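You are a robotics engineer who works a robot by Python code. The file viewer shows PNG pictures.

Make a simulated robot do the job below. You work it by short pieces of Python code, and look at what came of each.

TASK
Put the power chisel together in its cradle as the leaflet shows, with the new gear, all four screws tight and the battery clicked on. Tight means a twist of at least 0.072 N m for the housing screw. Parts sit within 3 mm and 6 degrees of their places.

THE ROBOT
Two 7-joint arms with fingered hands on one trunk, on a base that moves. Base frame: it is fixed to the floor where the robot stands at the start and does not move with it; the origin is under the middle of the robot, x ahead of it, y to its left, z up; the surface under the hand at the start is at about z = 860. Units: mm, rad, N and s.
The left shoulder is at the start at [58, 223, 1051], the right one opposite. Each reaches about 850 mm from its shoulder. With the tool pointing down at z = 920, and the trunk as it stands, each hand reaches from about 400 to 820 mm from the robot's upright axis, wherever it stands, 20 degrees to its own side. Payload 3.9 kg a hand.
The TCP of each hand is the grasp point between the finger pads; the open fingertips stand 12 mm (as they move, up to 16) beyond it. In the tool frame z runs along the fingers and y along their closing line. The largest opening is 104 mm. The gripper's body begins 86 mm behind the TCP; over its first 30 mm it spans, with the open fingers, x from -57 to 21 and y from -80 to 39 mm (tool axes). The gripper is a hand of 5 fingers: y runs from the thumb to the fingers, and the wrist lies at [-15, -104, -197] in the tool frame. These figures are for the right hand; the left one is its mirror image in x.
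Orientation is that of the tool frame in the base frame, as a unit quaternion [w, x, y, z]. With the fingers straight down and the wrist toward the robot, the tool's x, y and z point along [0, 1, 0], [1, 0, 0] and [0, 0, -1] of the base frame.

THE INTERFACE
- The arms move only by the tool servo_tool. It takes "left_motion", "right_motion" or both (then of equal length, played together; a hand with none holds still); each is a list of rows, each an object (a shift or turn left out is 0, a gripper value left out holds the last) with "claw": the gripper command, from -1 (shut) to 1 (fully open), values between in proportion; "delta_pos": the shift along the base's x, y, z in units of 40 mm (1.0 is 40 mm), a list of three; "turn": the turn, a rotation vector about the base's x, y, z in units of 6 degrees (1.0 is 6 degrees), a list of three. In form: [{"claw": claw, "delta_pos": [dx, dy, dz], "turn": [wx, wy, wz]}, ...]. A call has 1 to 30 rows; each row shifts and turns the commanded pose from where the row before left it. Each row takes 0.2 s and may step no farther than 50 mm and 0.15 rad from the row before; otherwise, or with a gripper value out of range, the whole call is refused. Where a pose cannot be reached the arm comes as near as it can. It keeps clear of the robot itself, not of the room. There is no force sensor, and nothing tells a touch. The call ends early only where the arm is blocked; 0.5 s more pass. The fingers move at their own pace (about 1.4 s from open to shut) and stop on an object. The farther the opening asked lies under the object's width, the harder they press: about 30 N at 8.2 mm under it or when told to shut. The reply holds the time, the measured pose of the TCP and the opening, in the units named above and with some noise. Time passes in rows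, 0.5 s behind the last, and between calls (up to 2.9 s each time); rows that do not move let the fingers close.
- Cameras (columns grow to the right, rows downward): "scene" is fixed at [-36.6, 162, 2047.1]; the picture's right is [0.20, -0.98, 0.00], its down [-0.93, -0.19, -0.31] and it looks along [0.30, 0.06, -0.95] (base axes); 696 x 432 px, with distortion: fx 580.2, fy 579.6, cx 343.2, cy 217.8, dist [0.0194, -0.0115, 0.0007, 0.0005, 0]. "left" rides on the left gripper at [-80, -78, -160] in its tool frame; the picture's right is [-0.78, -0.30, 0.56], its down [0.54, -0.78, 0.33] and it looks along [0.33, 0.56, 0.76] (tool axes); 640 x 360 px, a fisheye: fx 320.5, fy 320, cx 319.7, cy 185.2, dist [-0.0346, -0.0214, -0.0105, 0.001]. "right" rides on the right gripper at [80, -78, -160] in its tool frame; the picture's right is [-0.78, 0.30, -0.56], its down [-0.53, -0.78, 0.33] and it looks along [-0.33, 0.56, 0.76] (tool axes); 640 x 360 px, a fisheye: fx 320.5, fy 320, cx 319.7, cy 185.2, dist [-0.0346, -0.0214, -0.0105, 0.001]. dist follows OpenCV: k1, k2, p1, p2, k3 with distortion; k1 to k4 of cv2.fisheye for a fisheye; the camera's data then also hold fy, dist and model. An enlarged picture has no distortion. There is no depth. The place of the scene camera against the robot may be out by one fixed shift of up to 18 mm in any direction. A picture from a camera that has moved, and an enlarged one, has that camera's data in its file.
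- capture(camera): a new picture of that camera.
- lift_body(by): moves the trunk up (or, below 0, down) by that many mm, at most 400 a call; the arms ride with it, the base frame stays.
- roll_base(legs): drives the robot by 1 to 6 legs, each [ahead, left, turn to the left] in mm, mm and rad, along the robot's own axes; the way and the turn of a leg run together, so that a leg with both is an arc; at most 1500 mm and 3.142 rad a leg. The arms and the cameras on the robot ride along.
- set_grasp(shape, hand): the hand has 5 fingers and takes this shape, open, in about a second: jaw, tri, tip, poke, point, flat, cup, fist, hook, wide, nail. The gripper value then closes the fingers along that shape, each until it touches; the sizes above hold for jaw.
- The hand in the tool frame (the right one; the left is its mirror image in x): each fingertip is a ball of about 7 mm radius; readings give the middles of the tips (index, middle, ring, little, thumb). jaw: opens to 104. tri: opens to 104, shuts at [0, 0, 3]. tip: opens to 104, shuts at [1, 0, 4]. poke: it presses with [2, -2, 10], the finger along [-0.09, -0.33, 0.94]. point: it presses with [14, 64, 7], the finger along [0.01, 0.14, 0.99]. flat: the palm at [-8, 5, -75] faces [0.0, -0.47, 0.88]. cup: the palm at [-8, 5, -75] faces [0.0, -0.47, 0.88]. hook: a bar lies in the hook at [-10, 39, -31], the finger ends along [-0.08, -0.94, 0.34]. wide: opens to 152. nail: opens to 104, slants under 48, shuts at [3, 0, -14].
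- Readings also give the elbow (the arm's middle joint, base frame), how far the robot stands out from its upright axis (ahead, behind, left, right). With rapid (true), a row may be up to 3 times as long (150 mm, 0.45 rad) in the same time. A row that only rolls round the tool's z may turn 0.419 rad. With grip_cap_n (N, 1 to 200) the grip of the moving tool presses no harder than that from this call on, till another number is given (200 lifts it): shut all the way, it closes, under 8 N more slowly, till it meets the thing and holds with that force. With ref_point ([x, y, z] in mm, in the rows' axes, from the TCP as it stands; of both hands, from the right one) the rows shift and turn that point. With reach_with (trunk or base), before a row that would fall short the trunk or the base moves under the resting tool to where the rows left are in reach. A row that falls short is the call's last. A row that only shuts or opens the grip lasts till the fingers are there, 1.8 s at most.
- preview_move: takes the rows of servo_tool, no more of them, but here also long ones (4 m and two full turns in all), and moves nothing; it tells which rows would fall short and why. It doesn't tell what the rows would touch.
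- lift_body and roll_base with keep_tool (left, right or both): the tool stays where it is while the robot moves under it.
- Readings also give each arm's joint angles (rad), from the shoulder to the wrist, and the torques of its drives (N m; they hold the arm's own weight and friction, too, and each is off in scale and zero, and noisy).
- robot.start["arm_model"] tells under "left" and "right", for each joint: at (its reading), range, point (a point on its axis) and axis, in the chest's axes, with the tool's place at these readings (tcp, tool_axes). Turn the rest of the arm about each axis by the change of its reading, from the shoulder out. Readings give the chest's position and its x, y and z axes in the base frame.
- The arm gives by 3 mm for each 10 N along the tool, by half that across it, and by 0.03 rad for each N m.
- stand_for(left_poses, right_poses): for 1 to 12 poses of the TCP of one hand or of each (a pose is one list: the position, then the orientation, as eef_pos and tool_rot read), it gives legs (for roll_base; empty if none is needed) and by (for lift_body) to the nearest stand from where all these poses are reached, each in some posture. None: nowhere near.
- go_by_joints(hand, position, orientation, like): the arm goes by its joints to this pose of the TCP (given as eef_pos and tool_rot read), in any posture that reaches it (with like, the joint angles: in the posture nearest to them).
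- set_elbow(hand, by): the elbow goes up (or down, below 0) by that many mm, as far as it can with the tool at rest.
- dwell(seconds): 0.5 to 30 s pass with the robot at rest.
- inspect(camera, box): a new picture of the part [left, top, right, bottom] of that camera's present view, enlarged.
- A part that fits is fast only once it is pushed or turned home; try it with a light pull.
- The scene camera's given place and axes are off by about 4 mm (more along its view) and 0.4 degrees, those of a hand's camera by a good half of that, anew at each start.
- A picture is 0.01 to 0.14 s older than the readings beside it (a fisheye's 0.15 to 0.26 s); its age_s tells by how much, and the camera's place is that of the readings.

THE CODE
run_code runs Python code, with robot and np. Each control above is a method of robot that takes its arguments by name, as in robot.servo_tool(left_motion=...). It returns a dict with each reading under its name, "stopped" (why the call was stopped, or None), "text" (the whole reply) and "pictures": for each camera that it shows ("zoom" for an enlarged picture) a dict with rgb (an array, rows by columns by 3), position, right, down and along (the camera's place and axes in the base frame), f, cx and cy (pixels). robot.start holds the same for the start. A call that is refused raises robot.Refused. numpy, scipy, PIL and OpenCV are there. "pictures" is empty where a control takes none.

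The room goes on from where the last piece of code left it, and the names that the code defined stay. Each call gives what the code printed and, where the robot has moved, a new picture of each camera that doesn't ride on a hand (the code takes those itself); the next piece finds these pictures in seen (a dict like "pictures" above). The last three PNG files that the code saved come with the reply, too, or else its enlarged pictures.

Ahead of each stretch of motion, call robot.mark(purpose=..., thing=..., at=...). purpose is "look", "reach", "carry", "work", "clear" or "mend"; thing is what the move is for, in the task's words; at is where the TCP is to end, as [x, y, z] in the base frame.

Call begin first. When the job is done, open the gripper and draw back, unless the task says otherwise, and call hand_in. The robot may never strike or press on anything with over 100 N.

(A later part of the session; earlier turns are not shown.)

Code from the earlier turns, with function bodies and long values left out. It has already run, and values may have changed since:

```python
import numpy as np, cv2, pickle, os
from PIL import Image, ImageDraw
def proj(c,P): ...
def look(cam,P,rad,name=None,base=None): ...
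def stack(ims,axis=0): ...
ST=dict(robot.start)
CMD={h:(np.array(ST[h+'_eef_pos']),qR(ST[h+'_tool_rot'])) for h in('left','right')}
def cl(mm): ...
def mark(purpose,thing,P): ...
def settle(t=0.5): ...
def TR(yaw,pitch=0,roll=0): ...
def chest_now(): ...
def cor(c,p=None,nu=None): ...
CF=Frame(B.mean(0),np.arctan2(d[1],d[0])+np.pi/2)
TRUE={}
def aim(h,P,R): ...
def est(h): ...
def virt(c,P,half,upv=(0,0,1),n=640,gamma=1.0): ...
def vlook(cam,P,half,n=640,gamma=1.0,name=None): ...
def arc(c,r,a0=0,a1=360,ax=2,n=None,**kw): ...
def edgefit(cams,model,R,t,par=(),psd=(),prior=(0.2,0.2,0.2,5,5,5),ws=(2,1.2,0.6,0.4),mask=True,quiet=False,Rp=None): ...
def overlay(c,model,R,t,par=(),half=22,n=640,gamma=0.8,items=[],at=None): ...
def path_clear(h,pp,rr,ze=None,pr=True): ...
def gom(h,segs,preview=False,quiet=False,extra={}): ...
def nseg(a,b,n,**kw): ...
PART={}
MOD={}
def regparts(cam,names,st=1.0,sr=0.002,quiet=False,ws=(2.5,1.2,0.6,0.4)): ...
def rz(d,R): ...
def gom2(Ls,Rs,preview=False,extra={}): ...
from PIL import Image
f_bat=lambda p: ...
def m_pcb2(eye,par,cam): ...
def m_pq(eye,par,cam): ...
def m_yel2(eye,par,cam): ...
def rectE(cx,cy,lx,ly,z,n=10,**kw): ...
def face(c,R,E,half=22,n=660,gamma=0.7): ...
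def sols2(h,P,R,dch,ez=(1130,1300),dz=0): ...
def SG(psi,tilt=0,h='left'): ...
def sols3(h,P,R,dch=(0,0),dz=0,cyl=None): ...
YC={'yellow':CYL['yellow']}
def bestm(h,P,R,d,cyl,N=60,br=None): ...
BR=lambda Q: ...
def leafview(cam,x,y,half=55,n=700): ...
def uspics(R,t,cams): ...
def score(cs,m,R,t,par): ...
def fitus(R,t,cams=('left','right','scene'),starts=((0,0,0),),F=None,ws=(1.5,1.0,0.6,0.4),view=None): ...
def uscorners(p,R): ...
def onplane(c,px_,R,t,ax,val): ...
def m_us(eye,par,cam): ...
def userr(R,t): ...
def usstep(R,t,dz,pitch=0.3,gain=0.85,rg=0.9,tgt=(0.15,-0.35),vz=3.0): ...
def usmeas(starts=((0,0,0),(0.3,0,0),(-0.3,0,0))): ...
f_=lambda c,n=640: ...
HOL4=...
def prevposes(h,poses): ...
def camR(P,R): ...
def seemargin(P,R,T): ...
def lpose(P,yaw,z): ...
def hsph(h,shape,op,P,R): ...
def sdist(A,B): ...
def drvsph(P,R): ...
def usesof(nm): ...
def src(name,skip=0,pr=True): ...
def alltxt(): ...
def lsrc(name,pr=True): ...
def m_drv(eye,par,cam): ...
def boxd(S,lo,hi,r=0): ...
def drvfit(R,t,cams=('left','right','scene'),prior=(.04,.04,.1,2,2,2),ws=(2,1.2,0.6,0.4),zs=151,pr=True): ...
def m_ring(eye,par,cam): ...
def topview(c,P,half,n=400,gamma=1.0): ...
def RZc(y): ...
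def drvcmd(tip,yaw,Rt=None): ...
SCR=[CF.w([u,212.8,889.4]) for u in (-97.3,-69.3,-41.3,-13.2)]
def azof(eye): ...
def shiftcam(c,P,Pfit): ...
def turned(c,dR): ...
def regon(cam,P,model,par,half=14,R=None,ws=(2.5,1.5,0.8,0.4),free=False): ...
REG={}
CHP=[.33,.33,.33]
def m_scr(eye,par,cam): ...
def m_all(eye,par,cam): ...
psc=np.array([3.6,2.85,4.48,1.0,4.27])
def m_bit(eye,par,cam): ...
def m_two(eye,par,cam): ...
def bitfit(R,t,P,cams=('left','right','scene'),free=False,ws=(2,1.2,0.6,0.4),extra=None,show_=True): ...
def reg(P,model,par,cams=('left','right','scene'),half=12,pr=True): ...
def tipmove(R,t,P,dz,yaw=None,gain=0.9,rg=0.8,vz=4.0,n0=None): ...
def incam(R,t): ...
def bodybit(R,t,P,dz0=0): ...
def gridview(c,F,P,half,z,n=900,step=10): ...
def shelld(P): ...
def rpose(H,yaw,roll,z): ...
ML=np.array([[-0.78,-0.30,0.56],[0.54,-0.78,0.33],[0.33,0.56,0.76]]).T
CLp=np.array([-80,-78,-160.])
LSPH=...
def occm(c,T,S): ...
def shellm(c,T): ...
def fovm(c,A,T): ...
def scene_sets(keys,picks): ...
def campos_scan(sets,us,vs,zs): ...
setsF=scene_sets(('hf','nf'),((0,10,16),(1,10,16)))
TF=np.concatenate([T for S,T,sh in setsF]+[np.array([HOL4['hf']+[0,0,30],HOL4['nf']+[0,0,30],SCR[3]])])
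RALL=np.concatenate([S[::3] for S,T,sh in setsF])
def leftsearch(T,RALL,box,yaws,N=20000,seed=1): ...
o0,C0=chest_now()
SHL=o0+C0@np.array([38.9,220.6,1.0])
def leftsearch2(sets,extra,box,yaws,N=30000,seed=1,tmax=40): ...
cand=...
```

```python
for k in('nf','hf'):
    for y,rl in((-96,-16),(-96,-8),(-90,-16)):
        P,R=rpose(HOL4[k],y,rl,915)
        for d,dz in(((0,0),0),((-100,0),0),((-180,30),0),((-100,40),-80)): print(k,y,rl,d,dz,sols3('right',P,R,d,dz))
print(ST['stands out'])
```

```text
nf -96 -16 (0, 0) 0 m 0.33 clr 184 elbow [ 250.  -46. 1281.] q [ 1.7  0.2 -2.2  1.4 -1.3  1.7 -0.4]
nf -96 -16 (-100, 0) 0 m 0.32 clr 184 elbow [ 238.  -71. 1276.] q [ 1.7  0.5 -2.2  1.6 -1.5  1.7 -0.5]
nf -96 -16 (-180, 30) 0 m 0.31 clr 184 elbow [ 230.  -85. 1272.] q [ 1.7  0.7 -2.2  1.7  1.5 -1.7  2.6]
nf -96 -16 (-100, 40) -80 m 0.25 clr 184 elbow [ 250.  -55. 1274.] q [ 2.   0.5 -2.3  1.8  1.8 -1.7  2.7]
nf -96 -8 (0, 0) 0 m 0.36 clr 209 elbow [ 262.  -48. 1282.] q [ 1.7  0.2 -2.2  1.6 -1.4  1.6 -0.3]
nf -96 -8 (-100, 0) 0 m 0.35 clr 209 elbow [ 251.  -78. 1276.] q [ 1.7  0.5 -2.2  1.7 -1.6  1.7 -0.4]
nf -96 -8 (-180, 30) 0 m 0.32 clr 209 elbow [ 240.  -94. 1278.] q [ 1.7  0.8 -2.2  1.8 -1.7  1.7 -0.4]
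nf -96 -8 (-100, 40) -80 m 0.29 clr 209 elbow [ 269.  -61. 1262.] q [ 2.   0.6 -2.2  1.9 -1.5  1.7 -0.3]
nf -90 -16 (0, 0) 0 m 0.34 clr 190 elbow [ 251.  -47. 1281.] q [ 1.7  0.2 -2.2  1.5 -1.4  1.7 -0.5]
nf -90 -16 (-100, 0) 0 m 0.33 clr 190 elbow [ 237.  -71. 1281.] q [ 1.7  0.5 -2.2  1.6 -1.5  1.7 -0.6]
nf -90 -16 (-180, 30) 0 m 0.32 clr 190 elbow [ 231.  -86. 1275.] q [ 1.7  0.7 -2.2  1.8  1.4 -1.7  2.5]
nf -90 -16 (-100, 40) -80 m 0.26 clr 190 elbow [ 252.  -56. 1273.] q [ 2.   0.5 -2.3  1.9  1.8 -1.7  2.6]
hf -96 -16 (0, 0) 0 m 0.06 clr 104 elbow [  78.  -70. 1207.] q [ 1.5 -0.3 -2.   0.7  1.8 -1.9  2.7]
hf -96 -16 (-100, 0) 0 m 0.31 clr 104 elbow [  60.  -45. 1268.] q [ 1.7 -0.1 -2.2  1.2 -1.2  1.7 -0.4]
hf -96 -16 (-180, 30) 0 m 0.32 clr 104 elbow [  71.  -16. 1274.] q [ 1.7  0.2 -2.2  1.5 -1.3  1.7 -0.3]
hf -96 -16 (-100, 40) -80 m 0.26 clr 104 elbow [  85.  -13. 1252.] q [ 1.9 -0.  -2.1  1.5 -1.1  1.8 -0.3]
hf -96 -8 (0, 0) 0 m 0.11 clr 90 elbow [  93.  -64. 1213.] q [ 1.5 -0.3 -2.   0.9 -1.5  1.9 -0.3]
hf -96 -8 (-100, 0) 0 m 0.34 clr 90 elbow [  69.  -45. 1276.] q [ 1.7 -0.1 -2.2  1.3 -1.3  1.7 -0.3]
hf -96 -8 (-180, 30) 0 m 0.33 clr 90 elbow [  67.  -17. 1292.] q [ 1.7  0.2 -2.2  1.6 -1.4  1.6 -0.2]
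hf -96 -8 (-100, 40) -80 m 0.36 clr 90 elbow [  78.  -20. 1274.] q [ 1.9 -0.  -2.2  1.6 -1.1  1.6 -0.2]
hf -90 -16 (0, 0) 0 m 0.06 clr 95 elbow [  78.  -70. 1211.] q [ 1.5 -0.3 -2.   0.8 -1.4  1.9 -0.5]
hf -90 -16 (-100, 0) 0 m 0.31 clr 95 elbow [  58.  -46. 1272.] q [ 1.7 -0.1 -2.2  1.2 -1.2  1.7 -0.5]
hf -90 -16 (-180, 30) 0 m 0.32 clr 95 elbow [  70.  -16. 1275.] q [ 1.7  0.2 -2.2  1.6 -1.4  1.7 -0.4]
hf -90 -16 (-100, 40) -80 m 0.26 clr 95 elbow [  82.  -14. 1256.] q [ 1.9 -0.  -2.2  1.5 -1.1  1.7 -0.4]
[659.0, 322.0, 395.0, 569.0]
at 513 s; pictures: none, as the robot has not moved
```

```python
def pickset(i,y,rl,dz): P,R=rpose(SCR[i],y,rl,888.5+dz); return (hsph('right','tip',9,P,R),np.array([SCR[i]+[0,0,dz-19.5],SCR[i]+[0,0,dz-10]]) if dz else np.array([SCR[i]-[0,0,6]]),False)
setsP=[pickset(3,60,-16,25),pickset(2,60,-16,25),pickset(0,-10,-16,25),pickset(1,-10,-16,25),pickset(3,60,-16,0),pickset(0,-10,-16,0)]
for cpl,yw,pt,rl in(((-380,90,1250),-60,0,0),((-380,110,1250),-50,0,0),((-400,120,1240),-45,-8,-5),((-420,130,1235),-40,-10,-10),((-360,120,1240),-40,-8,-8),((-440,110,1250),-50,0,0)):
    cp=CF.w(cpl); R=TR(yw,pt,rl); P=cp-R@CLp; S=np.c_[P+LSPH[:,:3]@R.T,LSPH[:,3]]; T=np.concatenate([t for S_,t,sh in setsP]); q=CF.l(S[:,:3])
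    dy=min((np.hypot(np.maximum(np.hypot(q[:,0]-x,q[:,1]-y)-r,0),np.maximum(q[:,2]-z,0))-S[:,3]).min() for x,y,r,z in((-291,-8,16,1056),(-279,298,40,901),(-330,5,70,931)))
    print(cpl,yw,pt,rl,'tcp',CF.l(P).round(0),'tip',CF.l(P+R@[10,2,178]).round(0),'fov %.0f own %.0f room %.0f apart %.0f'%(fovm(cp,R@ML,T).min(),occm(cp,T,S).min(),dy,min(sdist(S,S_) for S_,t,sh in setsP)),[round(float(occm(cp,t,S_).min())) for S_,t,sh in setsP],sols3('left',P,R,cyl=YC))
for i in(0,1):
    for y in(-40,-20,0,20): P,R=rpose(SCR[i],y,-16,888.5); print(i,y,sols3('right',P,R),'|',sols3('right',P,R,(-100,0)))
```

```text
(-380, 90, 1250) -60 0 0 tcp [-352.  198. 1090.] tip [-356.  208.  912.] fov 5 own 11 room 76 apart 84 [1, 1, -14, -19, 1, -4] m 0.81 clr 193 elbow [-475. -143. 1282.] q [ 1.7  0.8 -1.7  1.  -0.9  1.2  2.1]
(-380, 110, 1250) -50 0 0 tcp [-372.  221. 1090.] tip [-377.  230.  912.] fov 1 own 11 room 76 apart 114 [1, 1, -10, -11, 1, 1] m 0.81 clr 214 elbow [-470. -136. 1264.] q [ 1.6  0.8 -1.5  0.9  2.  -1.2 -0.9]
(-400, 120, 1240) -45 -8 -5 tcp [-376.  237. 1086.] tip [-353.  252.  910.] fov 8 own 11 room 45 apart 120 [0, 1, -8, -4, 1, -3] m 0.78 clr 211 elbow [-467. -133. 1241.] q [ 1.5  0.8 -1.4  0.8  2.1 -1.2 -0.9]
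(-420, 130, 1235) -40 -10 -10 tcp [-391.  244. 1080.] tip [-353.  256.  906.] fov 11 own 11 room 43 apart 133 [0, 0, -1, 4, 0, 0] m 0.63 clr 162 elbow [-443. -118. 1199.] q [ 1.3  0.7 -0.8  0.7  1.7 -1.4 -0.8]
(-360, 120, 1240) -40 -8 -8 tcp [-339.  234. 1083.] tip [-310.  245.  907.] fov 12 own 11 room 20 apart 86 [1, 1, -5, -9, 1, 3] m 0.88 clr 202 elbow [-471. -139. 1222.] q [ 1.4  0.8 -1.2  1.   1.9 -1.1 -0.6]
(-440, 110, 1250) -50 0 0 tcp [-432.  221. 1090.] tip [-437.  230.  912.] fov -3 own 11 room 128 apart 166 [0, 1, -6, 0, 1, -7] m 0.65 clr 231 elbow [-464. -131. 1273.] q [ 1.7  0.8 -1.6  0.7  2.2 -1.3 -1.1]
0 -40 none | m 0.04 clr 39 elbow [ -32.  -85. 1162.] q [ 1.3 -0.4 -1.6  0.3  0.7 -1.5  1.4]
0 -20 none | m 0.32 clr 33 elbow [  57.  -62. 1146.] q [ 1.3 -0.1 -1.6  0.8  0.6 -1.5  1.3]
0 0 m 0.12 clr 31 elbow [  92.  -78. 1150.] q [ 1.2 -0.3 -1.6  0.6  0.6 -1.2  1. ] | m 0.48 clr 31 elbow [ 108.  -61. 1139.] q [ 1.2  0.1 -1.5  1.1  0.6 -1.3  1.1]
0 20 m 0.29 clr 36 elbow [ 148.  -64. 1145.] q [ 1.2 -0.1 -1.6  0.9  0.6 -1.1  0.8] | m 0.54 clr 36 elbow [ 131.  -95. 1072.] q [ 1.   0.1 -1.1  1.2  0.3 -1.2  0.5]
1 -40 none | m 0.21 clr 41 elbow [  23.  -67. 1155.] q [ 1.3 -0.2 -1.6  0.6  0.7 -1.6  1.5]
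1 -20 none | m 0.41 clr 35 elbow [  87.  -59. 1146.] q [ 1.3  0.  -1.6  0.9  0.6 -1.5  1.3]
1 0 m 0.23 clr 31 elbow [ 129.  -68. 1145.] q [ 1.2 -0.2 -1.6  0.8  0.6 -1.3  1.1] | m 0.46 clr 31 elbow [ 106. -103. 1059.] q [ 0.9  0.1 -1.   1.2  0.1 -1.4  0.7]
1 20 m 0.39 clr 32 elbow [ 178.  -60. 1145.] q [ 1.3 -0.  -1.6  1.   0.6 -1.1  0.8] | m 0.64 clr 32 elbow [ 163.  -51. 1203.] q [ 1.5  0.2 -1.9  1.3  0.8 -1.   1. ]
at 513 s; pictures: none, as the robot has not moved
```

```python
lsrc('seefeat'); lsrc('regparts'); lsrc('disc3')
cS=cor(look('scene',CF.w([-55,212.5,885]),66)); 
for i in range(4):
    c=cor(look('scene',SCR[i],14)); R1,t1,_=edgefit([c],m_scr,CF.R,SCR[i],psc,psd=[.005]*5,prior=(1e-4,1e-4,1e-4,2,2,.001),ws=(1.2,0.6,0.4),mask=False,quiet=True); print(i,CF.l(t1)); SCR[i]=t1
reg(SCR[2],m_scr,psc)
def m_blk(eye,par,cam):
    a_,b_=par[:2]; E=[nseg([-a_,-b_,0],[a_,-b_,0],100),nseg([a_,-b_,0],[a_,b_,0],30),nseg([-a_,-b_,0],[-a_,b_,0],30),nseg([-a_,b_,0],[a_,b_,0],100)]
    return E+[arc([x,0,0],par[2],azof(eye)-60,azof(eye)+60,n=14,ch=CHP) for x in(-42,-14,14,42)]
cs=[turned(cor(look(c,CF.w([-55,212.5,885]),62)),REG[c]) for c in('right','scene')]
Rk,tk,pk=edgefit(cs,m_blk,CF.R,CF.w([-55.2,212.9,881.2]),[56,12,4.4],psd=[1,1,.3],prior=(1e-3,1e-3,.02,1,1,1),ws=(1.5,1.0,0.6,0.4),mask=False)
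stack([overlay(c,m_blk,Rk,tk,pk,half=h_,n=900) for c,h_ in zip(cs,(45,62))],1).save('a.png')
```

```text
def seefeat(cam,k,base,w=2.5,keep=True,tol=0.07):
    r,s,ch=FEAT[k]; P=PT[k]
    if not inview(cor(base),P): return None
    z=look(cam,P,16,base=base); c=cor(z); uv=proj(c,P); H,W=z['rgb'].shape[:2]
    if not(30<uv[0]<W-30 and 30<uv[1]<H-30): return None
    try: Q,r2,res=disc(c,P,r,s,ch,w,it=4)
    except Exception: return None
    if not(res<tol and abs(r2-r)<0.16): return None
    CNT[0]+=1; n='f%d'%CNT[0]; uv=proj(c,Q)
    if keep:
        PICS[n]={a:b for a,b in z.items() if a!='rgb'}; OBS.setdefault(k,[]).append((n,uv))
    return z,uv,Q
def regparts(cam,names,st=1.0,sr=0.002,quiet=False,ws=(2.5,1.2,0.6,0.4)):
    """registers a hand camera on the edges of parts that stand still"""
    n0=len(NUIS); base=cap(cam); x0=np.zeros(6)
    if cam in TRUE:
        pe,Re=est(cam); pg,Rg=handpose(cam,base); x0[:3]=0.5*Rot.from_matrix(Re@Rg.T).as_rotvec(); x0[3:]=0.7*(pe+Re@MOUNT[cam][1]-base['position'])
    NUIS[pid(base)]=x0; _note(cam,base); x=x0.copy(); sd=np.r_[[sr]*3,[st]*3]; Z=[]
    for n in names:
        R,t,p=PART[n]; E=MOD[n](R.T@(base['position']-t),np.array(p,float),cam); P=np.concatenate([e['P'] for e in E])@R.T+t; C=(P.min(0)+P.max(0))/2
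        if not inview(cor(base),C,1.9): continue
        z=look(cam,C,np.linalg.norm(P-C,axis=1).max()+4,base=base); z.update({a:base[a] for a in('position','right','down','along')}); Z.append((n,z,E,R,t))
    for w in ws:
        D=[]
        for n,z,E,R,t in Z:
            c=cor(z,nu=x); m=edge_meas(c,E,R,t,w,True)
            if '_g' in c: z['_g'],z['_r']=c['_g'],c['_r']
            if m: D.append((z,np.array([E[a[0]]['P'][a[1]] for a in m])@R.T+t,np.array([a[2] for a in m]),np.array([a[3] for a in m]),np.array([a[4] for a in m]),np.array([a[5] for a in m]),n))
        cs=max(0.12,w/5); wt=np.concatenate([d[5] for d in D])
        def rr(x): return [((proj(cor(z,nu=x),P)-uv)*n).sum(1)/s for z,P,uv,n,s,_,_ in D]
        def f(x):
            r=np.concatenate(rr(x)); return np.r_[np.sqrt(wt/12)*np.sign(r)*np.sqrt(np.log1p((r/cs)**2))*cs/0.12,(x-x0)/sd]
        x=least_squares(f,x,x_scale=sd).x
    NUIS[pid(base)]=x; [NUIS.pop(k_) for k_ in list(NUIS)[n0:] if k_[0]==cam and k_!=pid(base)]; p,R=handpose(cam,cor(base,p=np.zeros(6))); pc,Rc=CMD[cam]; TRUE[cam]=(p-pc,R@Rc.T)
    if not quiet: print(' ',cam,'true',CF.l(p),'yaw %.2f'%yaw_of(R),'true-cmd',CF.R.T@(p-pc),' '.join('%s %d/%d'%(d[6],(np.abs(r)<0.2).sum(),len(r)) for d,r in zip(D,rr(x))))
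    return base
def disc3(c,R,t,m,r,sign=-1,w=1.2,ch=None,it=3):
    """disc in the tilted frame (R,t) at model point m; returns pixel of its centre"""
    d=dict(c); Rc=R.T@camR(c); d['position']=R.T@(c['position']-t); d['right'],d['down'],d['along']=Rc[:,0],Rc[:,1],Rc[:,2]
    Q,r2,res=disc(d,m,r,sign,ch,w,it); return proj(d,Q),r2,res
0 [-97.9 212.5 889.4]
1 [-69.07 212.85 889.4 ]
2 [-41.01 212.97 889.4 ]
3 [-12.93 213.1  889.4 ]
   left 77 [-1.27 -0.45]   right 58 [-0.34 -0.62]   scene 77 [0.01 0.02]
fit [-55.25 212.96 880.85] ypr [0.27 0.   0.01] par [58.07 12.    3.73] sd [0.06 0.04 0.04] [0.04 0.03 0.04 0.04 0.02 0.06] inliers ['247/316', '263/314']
at 513 s; pictures: a.png
```

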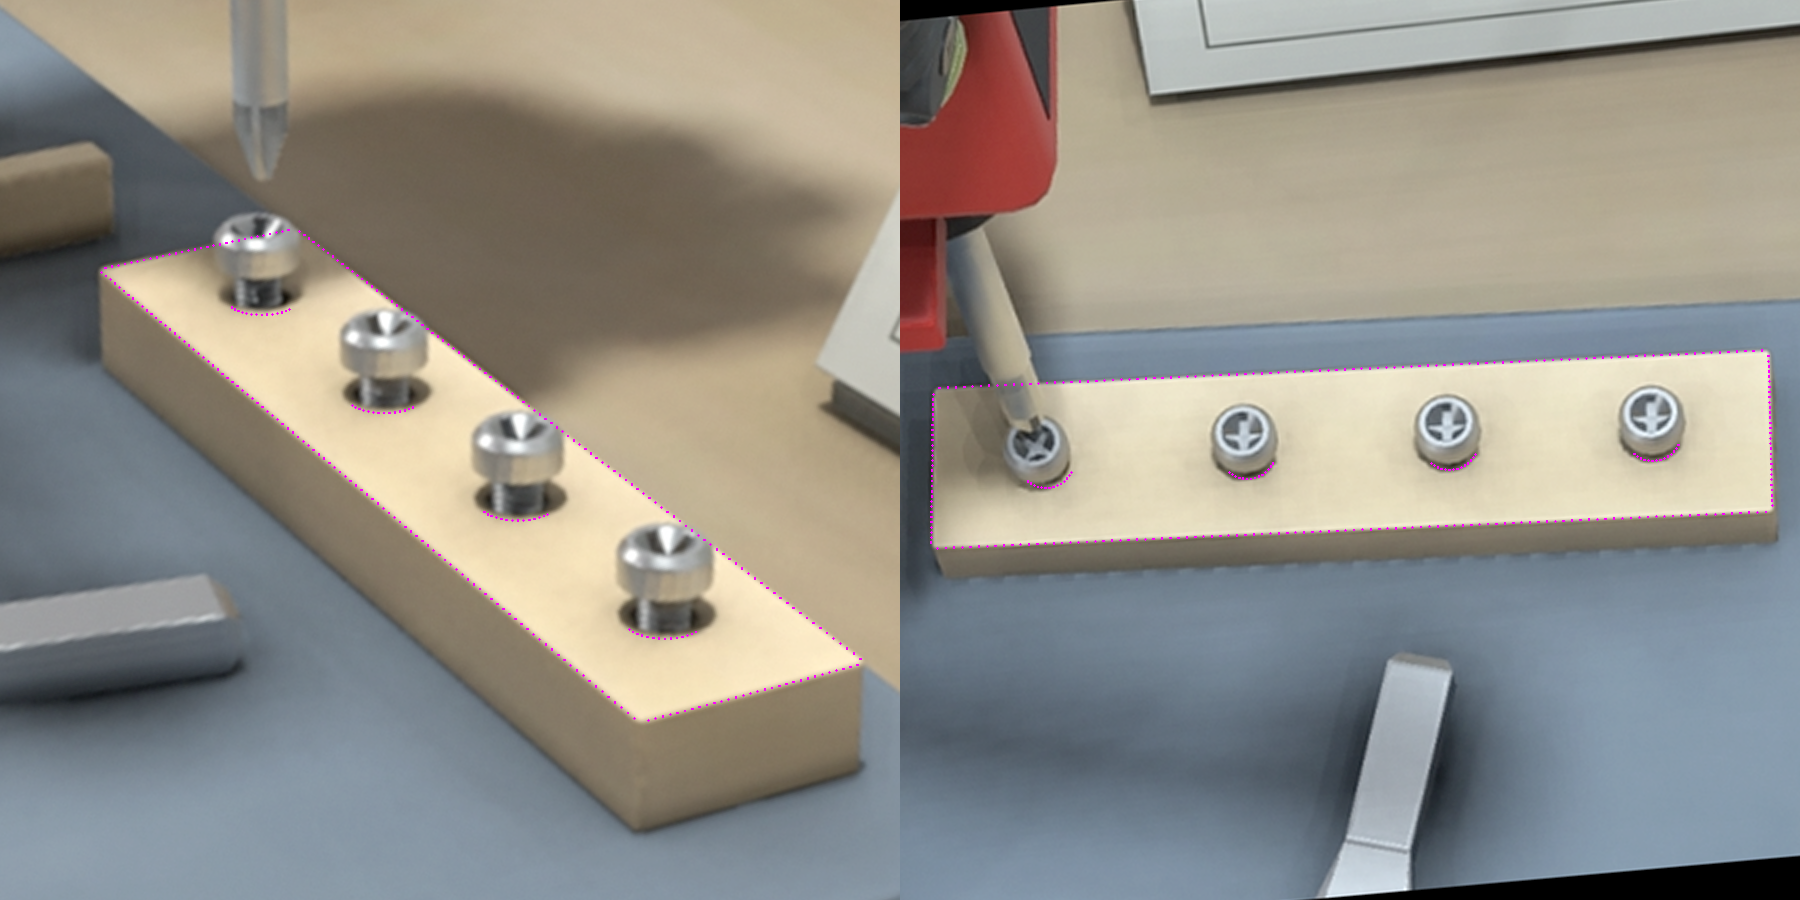

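```python
def m_blk(eye,par,cam):
    a_,b_=par[:2]; return [nseg([-a_,-b_,0],[a_,-b_,0],100),nseg([a_,-b_,0],[a_,b_,0],30),nseg([-a_,-b_,0],[-a_,b_,0],30),nseg([-a_,b_,0],[a_,b_,0],100)]
PART['blk']=(Rk,tk,pk[:2]); MOD['blk']=m_blk
BITC=CF.w([-55,150,873]); BV={c:turned(cor(look(c,BITC,50)),REG[c]) for c in('left','right','scene')}
RLP=TR(-45,-8,-5); PLP=CF.w([-400,120,1240])-RLP@CLp
Pq,Rq=CMD['left']
Ls=[([(Pq+CF.R@[-25,0,22],rz(-3,Rq)),(CF.w([-240,212,1108]),TR(-25,-3,-2)),(PLP,RLP)],dict(vmax=36))]
ROLL=-16
P1,R1=rpose(SCR[3],60,ROLL,907)
Rs=[([(CF.w([110,165,965]),TR(55,-12,3)),(P1+CF.R@[12,-5,18],TR(60,-1,-14)),(P1,R1)],dict(vmax=28,claw=cl(15)))]
pl,rl_=gom('left',Ls,preview=True); pr_,rr_=gom('right',Rs,preview=True)
n=max(len(pl),len(pr_)); ds=[]
for i in range(n):
    a_,b_=min(i,len(pl)-1),min(i,len(pr_)-1); ds.append(sdist(np.c_[pl[a_]+LSPH[:,:3]@rl_[a_].T,LSPH[:,3]],hsph('right','tip',20,pr_[b_],rr_[b_])))
print(np.round(ds)); print(CF.l(np.array([p+r@[10,2,178] for p,r in zip(pl,rl_)])).round(0))
path_clear('right',pr_,rr_); path_clear('left',pl,rl_)
```

```text
10 rows: every row is in reach
12 rows: every row is in reach
[286. 287. 291. 296. 302. 308. 314. 320. 326. 325. 311. 296. 291.]
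[[ -99.  213.  897.]
 [-110.  214.  910.]
 [-141.  216.  922.]
 [-172.  217.  927.]
 [-203.  219.  929.]
 [-235.  223.  930.]
 [-264.  230.  929.]
 [-293.  236.  925.]
 [-322.  243.  919.]
 [-343.  249.  913.]
 [-353.  252.  910.]]
clr [177. 173. 163. 153. 143. 133. 123. 112. 100.  88.  74.  62.  56.] 
margin [0.32 0.38 0.5  0.64 0.78 0.93 0.87 0.81 0.75 0.71 0.67 0.64 0.64] 
elbow z [1155. 1158. 1164. 1172. 1183. 1196. 1209. 1218. 1224. 1227. 1226. 1220. 1216.] 
q end [ 1.49  0.28 -1.93  1.23  1.29 -0.53  0.05]
clr [117. 125. 137. 153. 172. 156. 142. 135. 138. 147. 152.] 
margin [0.69 0.7  0.71 0.73 0.75 0.79 0.84 0.91 0.8  0.71 0.67] 
elbow z [1322. 1328. 1329. 1322. 1314. 1303. 1291. 1277. 1265. 1257. 1253.] 
q end [ 1.57  0.82 -1.51  0.82  2.19 -1.14 -0.9 ]
at 513 s; pictures: scene, 5080_zoom.png, 5082_zoom.png, 5084_zoom.png
```

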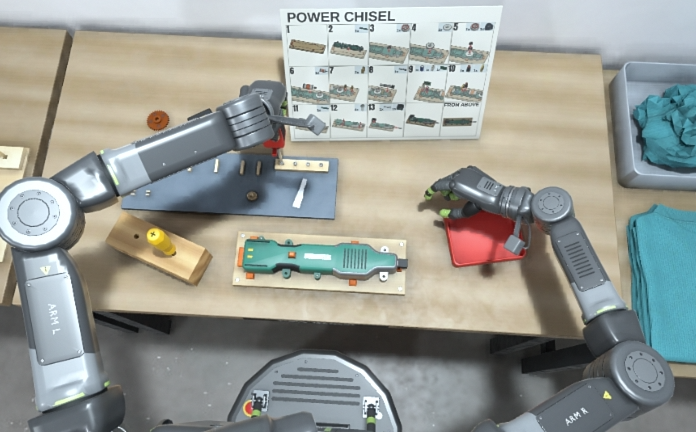

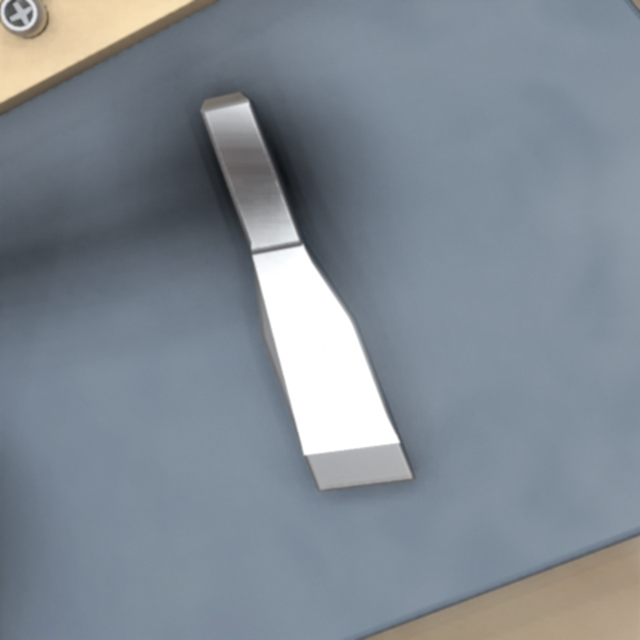

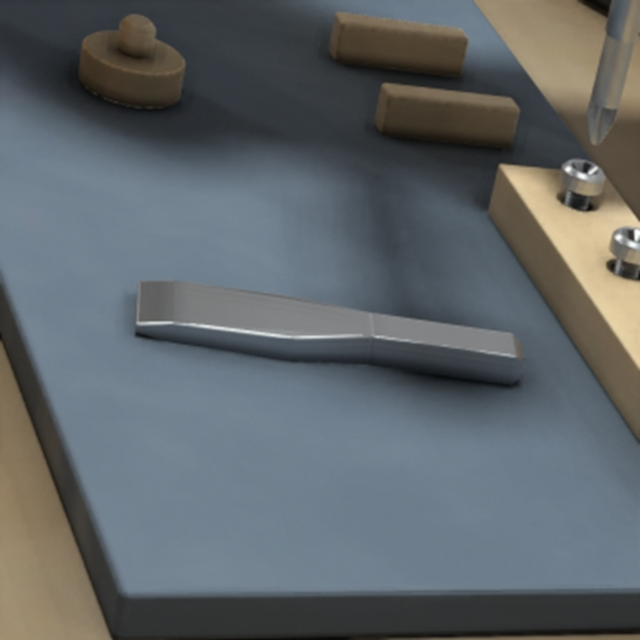

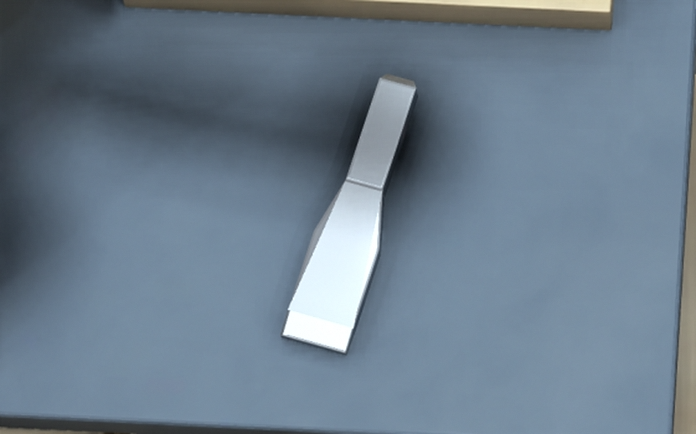

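```python
mark('reach','screw',P1)
gom2(Ls,Rs,extra={'grip_cap_n':40}); settle()
regparts('right',['blk']); regparts('left',['blk'])
ims=[Image.fromarray(vlook(c,SCR[3]+[0,0,8],h_)['rgb']) for c,h_ in(('right',28),('left',34),('scene',40))]; stack(ims,1).save('a.png')
```

```text
left t 516.6 uvz [-376.34  234.73 1085.9 ] yaw -44.84 err [-0.84 -2.76 -0.21] [ 0.04 -0.25  0.14] open 34.9 jaw stopped None
   q [ 1.56  0.84 -1.48  0.86  2.15 -1.14 -0.87] tau [18.81  0.87  5.92  0.35  1.    0.59 -0.03] elbow [-475. -141. 1253.]
   tips [[-5.8, 25.8, 4.4], [9.3, 26.0, 2.5], [28.4, 25.2, -0.2], [43.4, 23.0, -12.4], [0.1, -26.4, 3.2]]
right t 516.6 uvz [-15.59 212.26 911.6 ] yaw 59.99 err [-2.43 -0.45  1.19] [-0.01  0.17 -0.01] open 13.3 tip stopped None
   q [ 1.48  0.3  -1.9   1.25  1.26 -0.55  0.05] tau [17.45  0.83  6.92  0.2  -0.11  0.69  0.02] elbow [ 279.  -55. 1214.]
   tips [[-0.5, 15.2, 4.1], [-8.2, -2.8, -47.4], [-25.9, -7.0, -55.2], [-36.1, -7.9, -62.4], [-0.9, -16.7, 2.7]]
  right true [-14.79 212.36 909.53] yaw 59.97 true-cmd [-1.63 -0.35 -0.88] blk 227/244
  left true [-377.36  237.28 1086.37] yaw -44.95 true-cmd [-1.86 -0.2   0.26] blk 226/247
at 517 s; pictures: scene, a.png
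```

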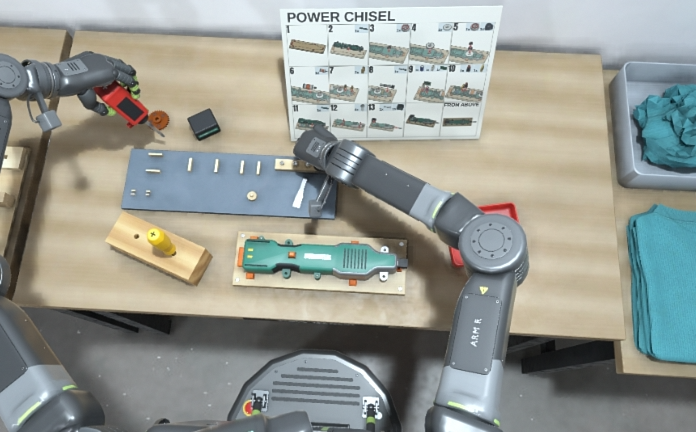

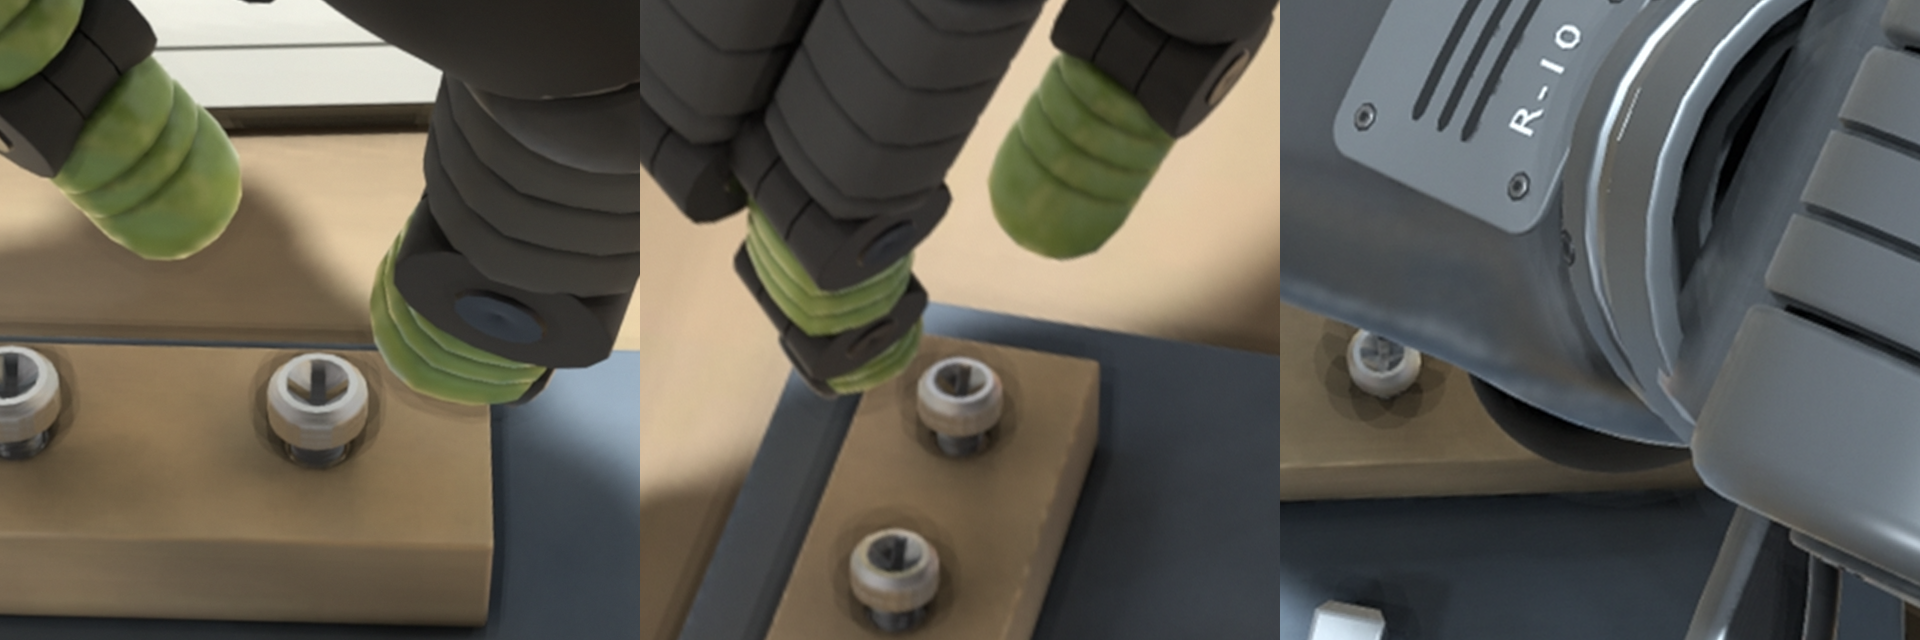

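```python
def m_ball(ax):
    def m(eye,par,cam):
        d=np.linalg.norm(eye); e=eye/d; r=par[0]; a_=ax-(ax@e)*e; a_/=np.linalg.norm(a_); b_=np.cross(e,a_); t=np.radians(np.linspace(-85,85,50)); rr_=r*np.sqrt(1-(r/d)**2)
        N=np.cos(t)[:,None]*a_+np.sin(t)[:,None]*b_; return [dict(P=e*r*r/d+rr_*N,T=-np.sin(t)[:,None]*a_+np.cos(t)[:,None]*b_,N=N,ch=[.5,-.9,.9])]
    return m
def balls(h='right',cams=('right','left'),pr=True,free=True):
    pe_,Re_=est(h); F=np.array(ST[h+'_fingertips']); out=[]; cs=[cor(look(c,pe_+Re_@[0,0,4],30)) for c in cams]; ims=[]; res=[]
    for f,ax,r in((F[0],[0,-0.4,0.9],7.0),(F[4],[0,0.22,0.97],7.8)):
        R1,t1,p1=edgefit(cs,m_ball(Re_@np.array(ax)),np.eye(3),pe_+Re_@f,[r],psd=[.5 if free else .01],prior=(1e-5,1e-5,1e-5,1.5,1.5,1.5),ws=(2,1.2,0.6),mask=False,quiet=True)
        if pr: print('   ball',CF.l(t1),'r %.2f'%p1[0],'tool',Re_.T@(t1-pe_),'read',f)
        out.append(t1); res.append((m_ball(Re_@np.array(ax)),t1,p1))
    for c in cs:
        C=(out[0]+out[1])/2; v=virt(c,C,26,n=800,gamma=0.7); I=Image.fromarray(v['rgb']); d=ImageDraw.Draw(I)
        for m,t1,p1 in res:
            for x,y in proj(v,m(c['position']-t1,p1,'')[0]['P']+t1): d.ellipse([x-1,y-1,x+1,y+1],fill=(255,0,255))
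        ims.append(I)
    stack(ims,1).save('a.png'); return out
B_=balls(); print(CF.l((B_[0]+B_[1])/2),CF.l(SCR[3]))
```

```text
ball [-27.08 221.36 905.98] r 6.73 tool [-0.61 15.14  3.83] read [-0.5 15.2  4.1]
   ball [ -0.69 205.01 907.67] r 7.70 tool [ -0.15 -15.89   2.01] read [ -0.9 -16.7   2.7]
[-13.88 213.18 906.83] [-12.93 213.1  889.4 ]
at 517 s; pictures: a.png
```

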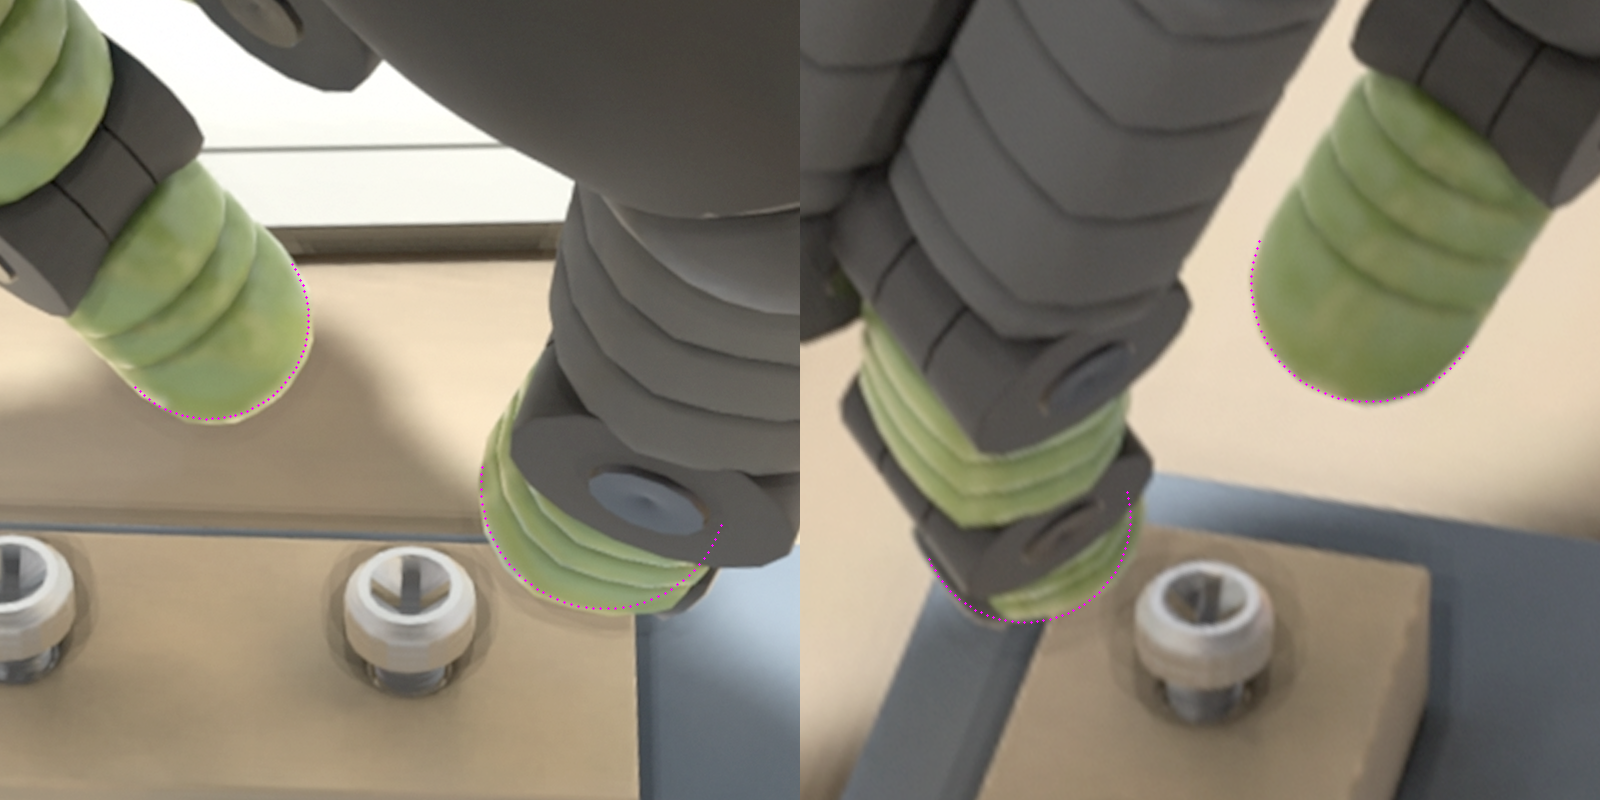

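```python
PIN=np.array([-0.4,0.1,3.0])
def pinch_err(i):
    pe_,Re_=est('right'); e=CF.R.T@(pe_+Re_@PIN-SCR[i]); t_=Re_.T@(pe_+Re_@PIN-np.r_[SCR[i][:2],(pe_+Re_@PIN)[2]]); print('   pinch - screw',e[:2],'z %.2f'%(e[2]+889.4),'tool xy',t_[:2],ST['right_fingertips'][0],ST['right_fingertips'][4],ST['right_opening']); return e
RPK=TR(60,-1.5,ROLL)
Pc,Rc=aim('right',np.r_[SCR[3][:2],889.2]-RPK@PIN,RPK)
gom('right',[([(Pc+[0,0,9],Rc),(Pc,Rc)],dict(n=4))],quiet=True); settle()
regparts('right',['blk']); regparts('left',['blk']); pinch_err(3); B_=balls(); print(CF.l((B_[0]+B_[1])/2))
```

```text
right true [-11.96 212.98 892.57] yaw 59.90 true-cmd [-0.2   0.66 -0.28] blk 188/213
  left true [-377.17  237.09 1086.42] yaw -44.97 true-cmd [-1.67 -0.39  0.31] blk 172/217
   pinch - screw [1.43 1.  ] z 889.80 tool xy [-1.53 -0.73] [-0.5, 15.2, 4.1] [-0.9, -16.7, 2.7] 13.4
   ball [-24.63 222.1  889.61] r 6.84 tool [-0.56 15.45  3.68] read [-0.5 15.2  4.1]
   ball [  2.16 205.57 890.11] r 7.67 tool [ -0.09 -15.99   2.13] read [ -0.9 -16.7   2.7]
[-11.24 213.84 889.86]
at 519 s; pictures: scene, a.png
```

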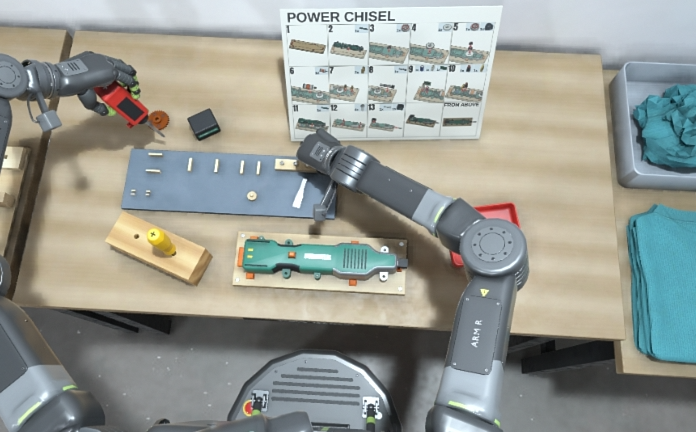

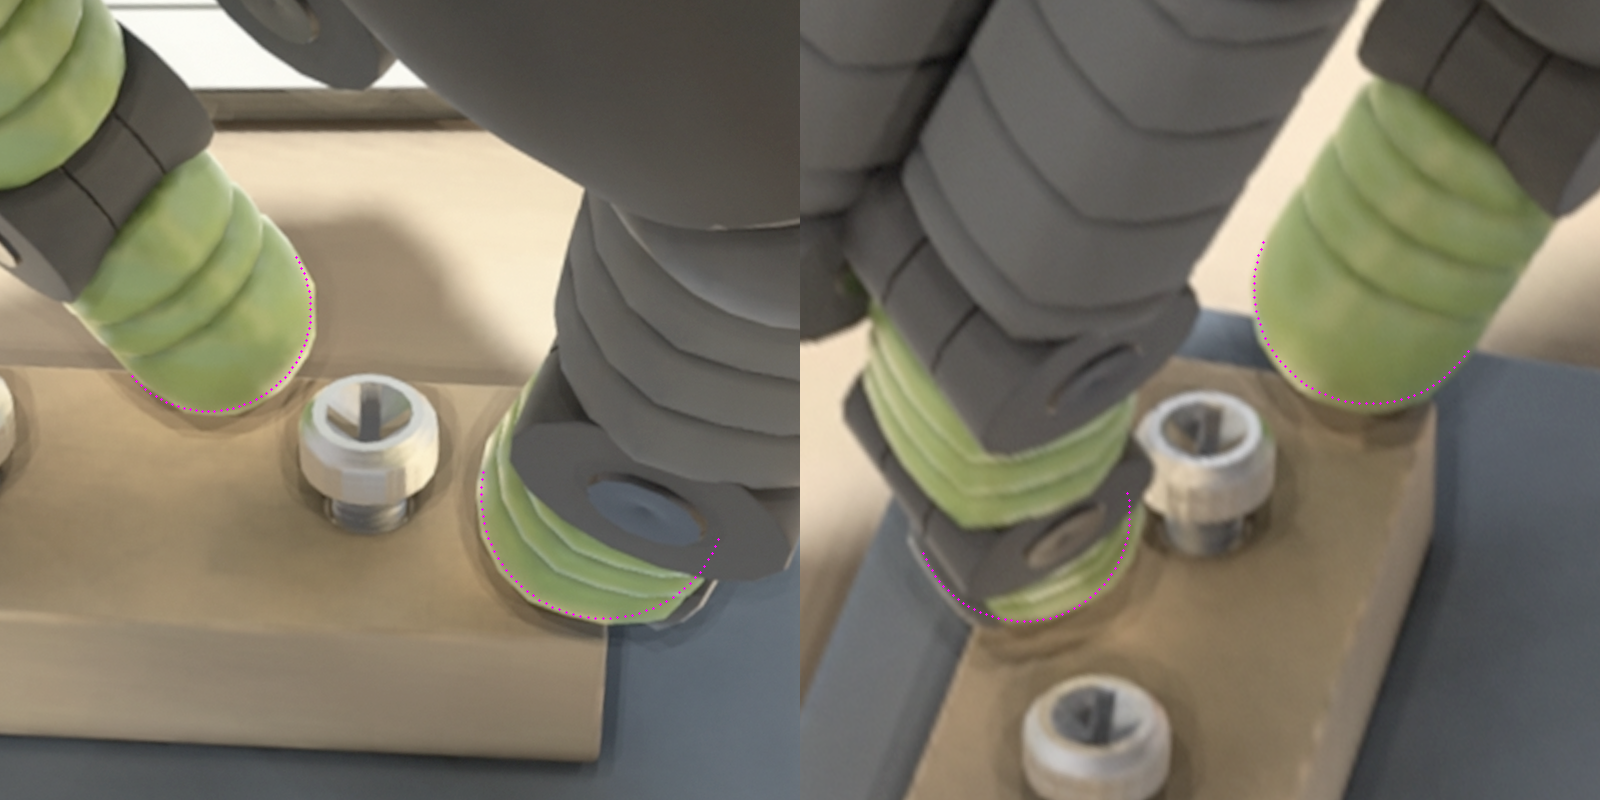

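```python
def pinch_fix(i,z,gain=0.75,claw=None):
    pe_,Re_=est('right'); e=np.r_[SCR[i][:2],z]-(pe_+Re_@PIN); e[:2]*=gain; Pq,Rq=CMD['right']
    gom('right',[([(Pq+e,Rq)],dict(n=1) if claw is None else dict(n=1,claw=claw))],quiet=True); settle(); regparts('right',['blk'],quiet=True); return pinch_err(i)
pinch_fix(3,888.4); regparts('left',['blk']); B_=balls(); print(CF.l((B_[0]+B_[1])/2))
```

```text
pinch - screw [0.09 1.42] z 889.61 tool xy [-1.22  0.63] [0.2, 13.9, 3.0] [-0.9, -16.7, 2.7] 16.9
  left true [-377.1   237.09 1086.44] yaw -44.98 true-cmd [-1.6  -0.39  0.33] blk 172/207
   ball [-25.13 221.57 889.84] r 6.94 tool [-0.27 14.27  3.16] read [ 0.2 13.9  3. ]
   ball [  1.15 205.79 889.91] r 7.65 tool [ -0.11 -16.36   2.1 ] read [ -0.9 -16.7   2.7]
[-11.99 213.68 889.87]
at 520 s; pictures: scene, a.png
```

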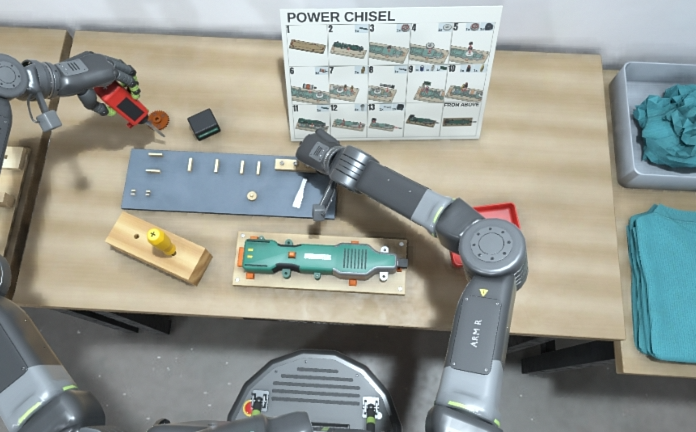

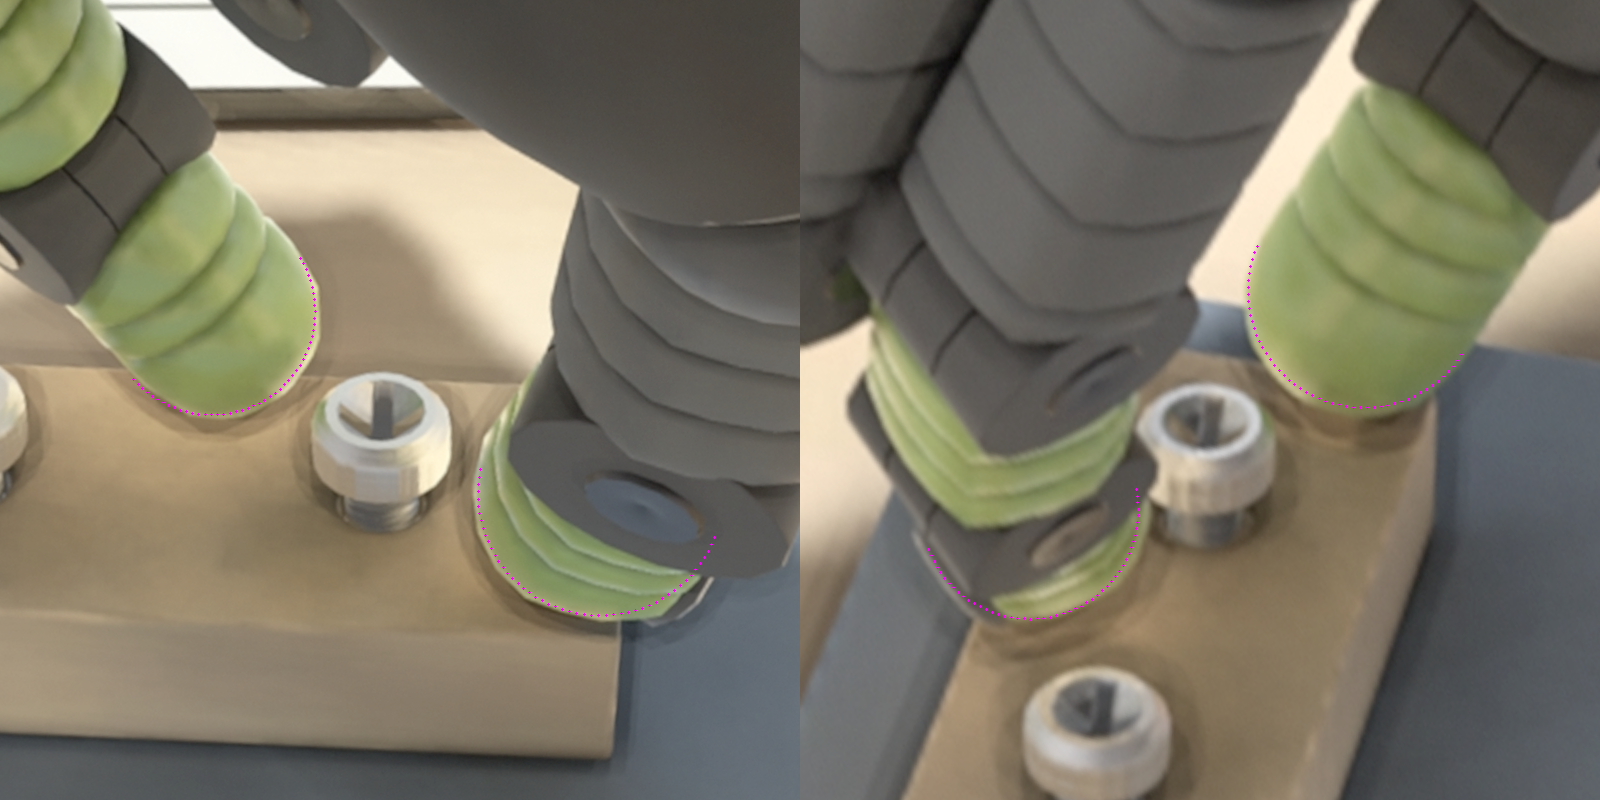

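```python
RPK=TR(2,-1.5,ROLL); pe_,Re_=est('right'); Pq,Rq=CMD['right']
wps=[]
for y,z in((56,894.5),(30,896),(8,894.5),(2,891.0)):
    R=TR(y,-1.5,ROLL); wps.append(aim('right',np.r_[SCR[3][:2],z]-R@PIN,R))
segs=[(wps,dict(n=10))]
pr_,rr_=gom('right',segs,preview=True); path_clear('right',pr_,rr_); print(np.array([CF.l(p+r@PIN) for p,r in zip(pr_,rr_)]).round(1))
print(sdist(np.c_[PLP+LSPH[:,:3]@RLP.T,LSPH[:,3]],hsph('right','tip',15,*wps[-1])))
```

```text
10 rows: every row is in reach
clr [49. 51. 49. 47. 45. 44. 43. 42. 41. 40. 39.] 
margin [0.67 0.67 0.69 0.67 0.65 0.62 0.59 0.55 0.51 0.47 0.45] 
elbow z [1198. 1201. 1199. 1195. 1191. 1188. 1185. 1182. 1179. 1176. 1174.] 
q end [ 1.35  0.05 -1.78  1.1   0.7  -1.24  1.21]
[[-12.4 212.7 888.7]
 [-12.5 211.3 893.4]
 [-12.4 211.2 894.3]
 [-12.4 211.2 894.8]
 [-12.4 211.3 895. ]
 [-12.5 211.3 895.1]
 [-12.5 211.3 894.9]
 [-12.5 211.3 894.5]
 [-12.5 211.3 893.8]
 [-12.5 211.3 891.8]
 [-12.5 211.3 890.1]]
222.38063624225157
at 520 s; pictures: scene
```

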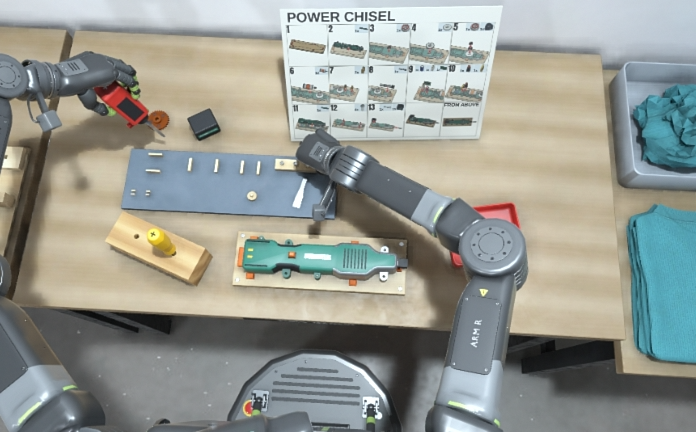

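```python
TRUE['right']=(CF.R@np.array([-0.7,0.4,-0.4]),TRUE['right'][1])
wps=[]
for y,z in((56,894.5),(30,896),(8,894.5),(2,890.3)):
    R=TR(y,-1.5,ROLL); wps.append(aim('right',np.r_[SCR[3][:2],z]-R@PIN,R))
mark('mend','screw',wps[-1][0])
gom('right',[(wps,dict(n=10))],quiet=True); settle()
regparts('right',['blk']); regparts('left',['blk']); pinch_err(3)
stack([Image.fromarray(vlook(c,SCR[3],h_,gamma=0.75)['rgb']) for c,h_ in(('right',26),('left',34),('scene',40))],1).save('a.png')
```

```text
right true [-13.89 212.68 892.05] yaw 2.17 true-cmd [-0.46  0.2  -1.42] blk 216/232
  left true [-376.71  237.06 1086.63] yaw -45.01 true-cmd [-1.21 -0.42  0.52] blk 193/218
   pinch - screw [ 0.25 -0.2 ] z 889.28 tool xy [-0.23 -0.21] [1.2, 15.5, 4.0] [0.0, -14.5, 2.5] 13.9
at 523 s; pictures: scene, a.png
```

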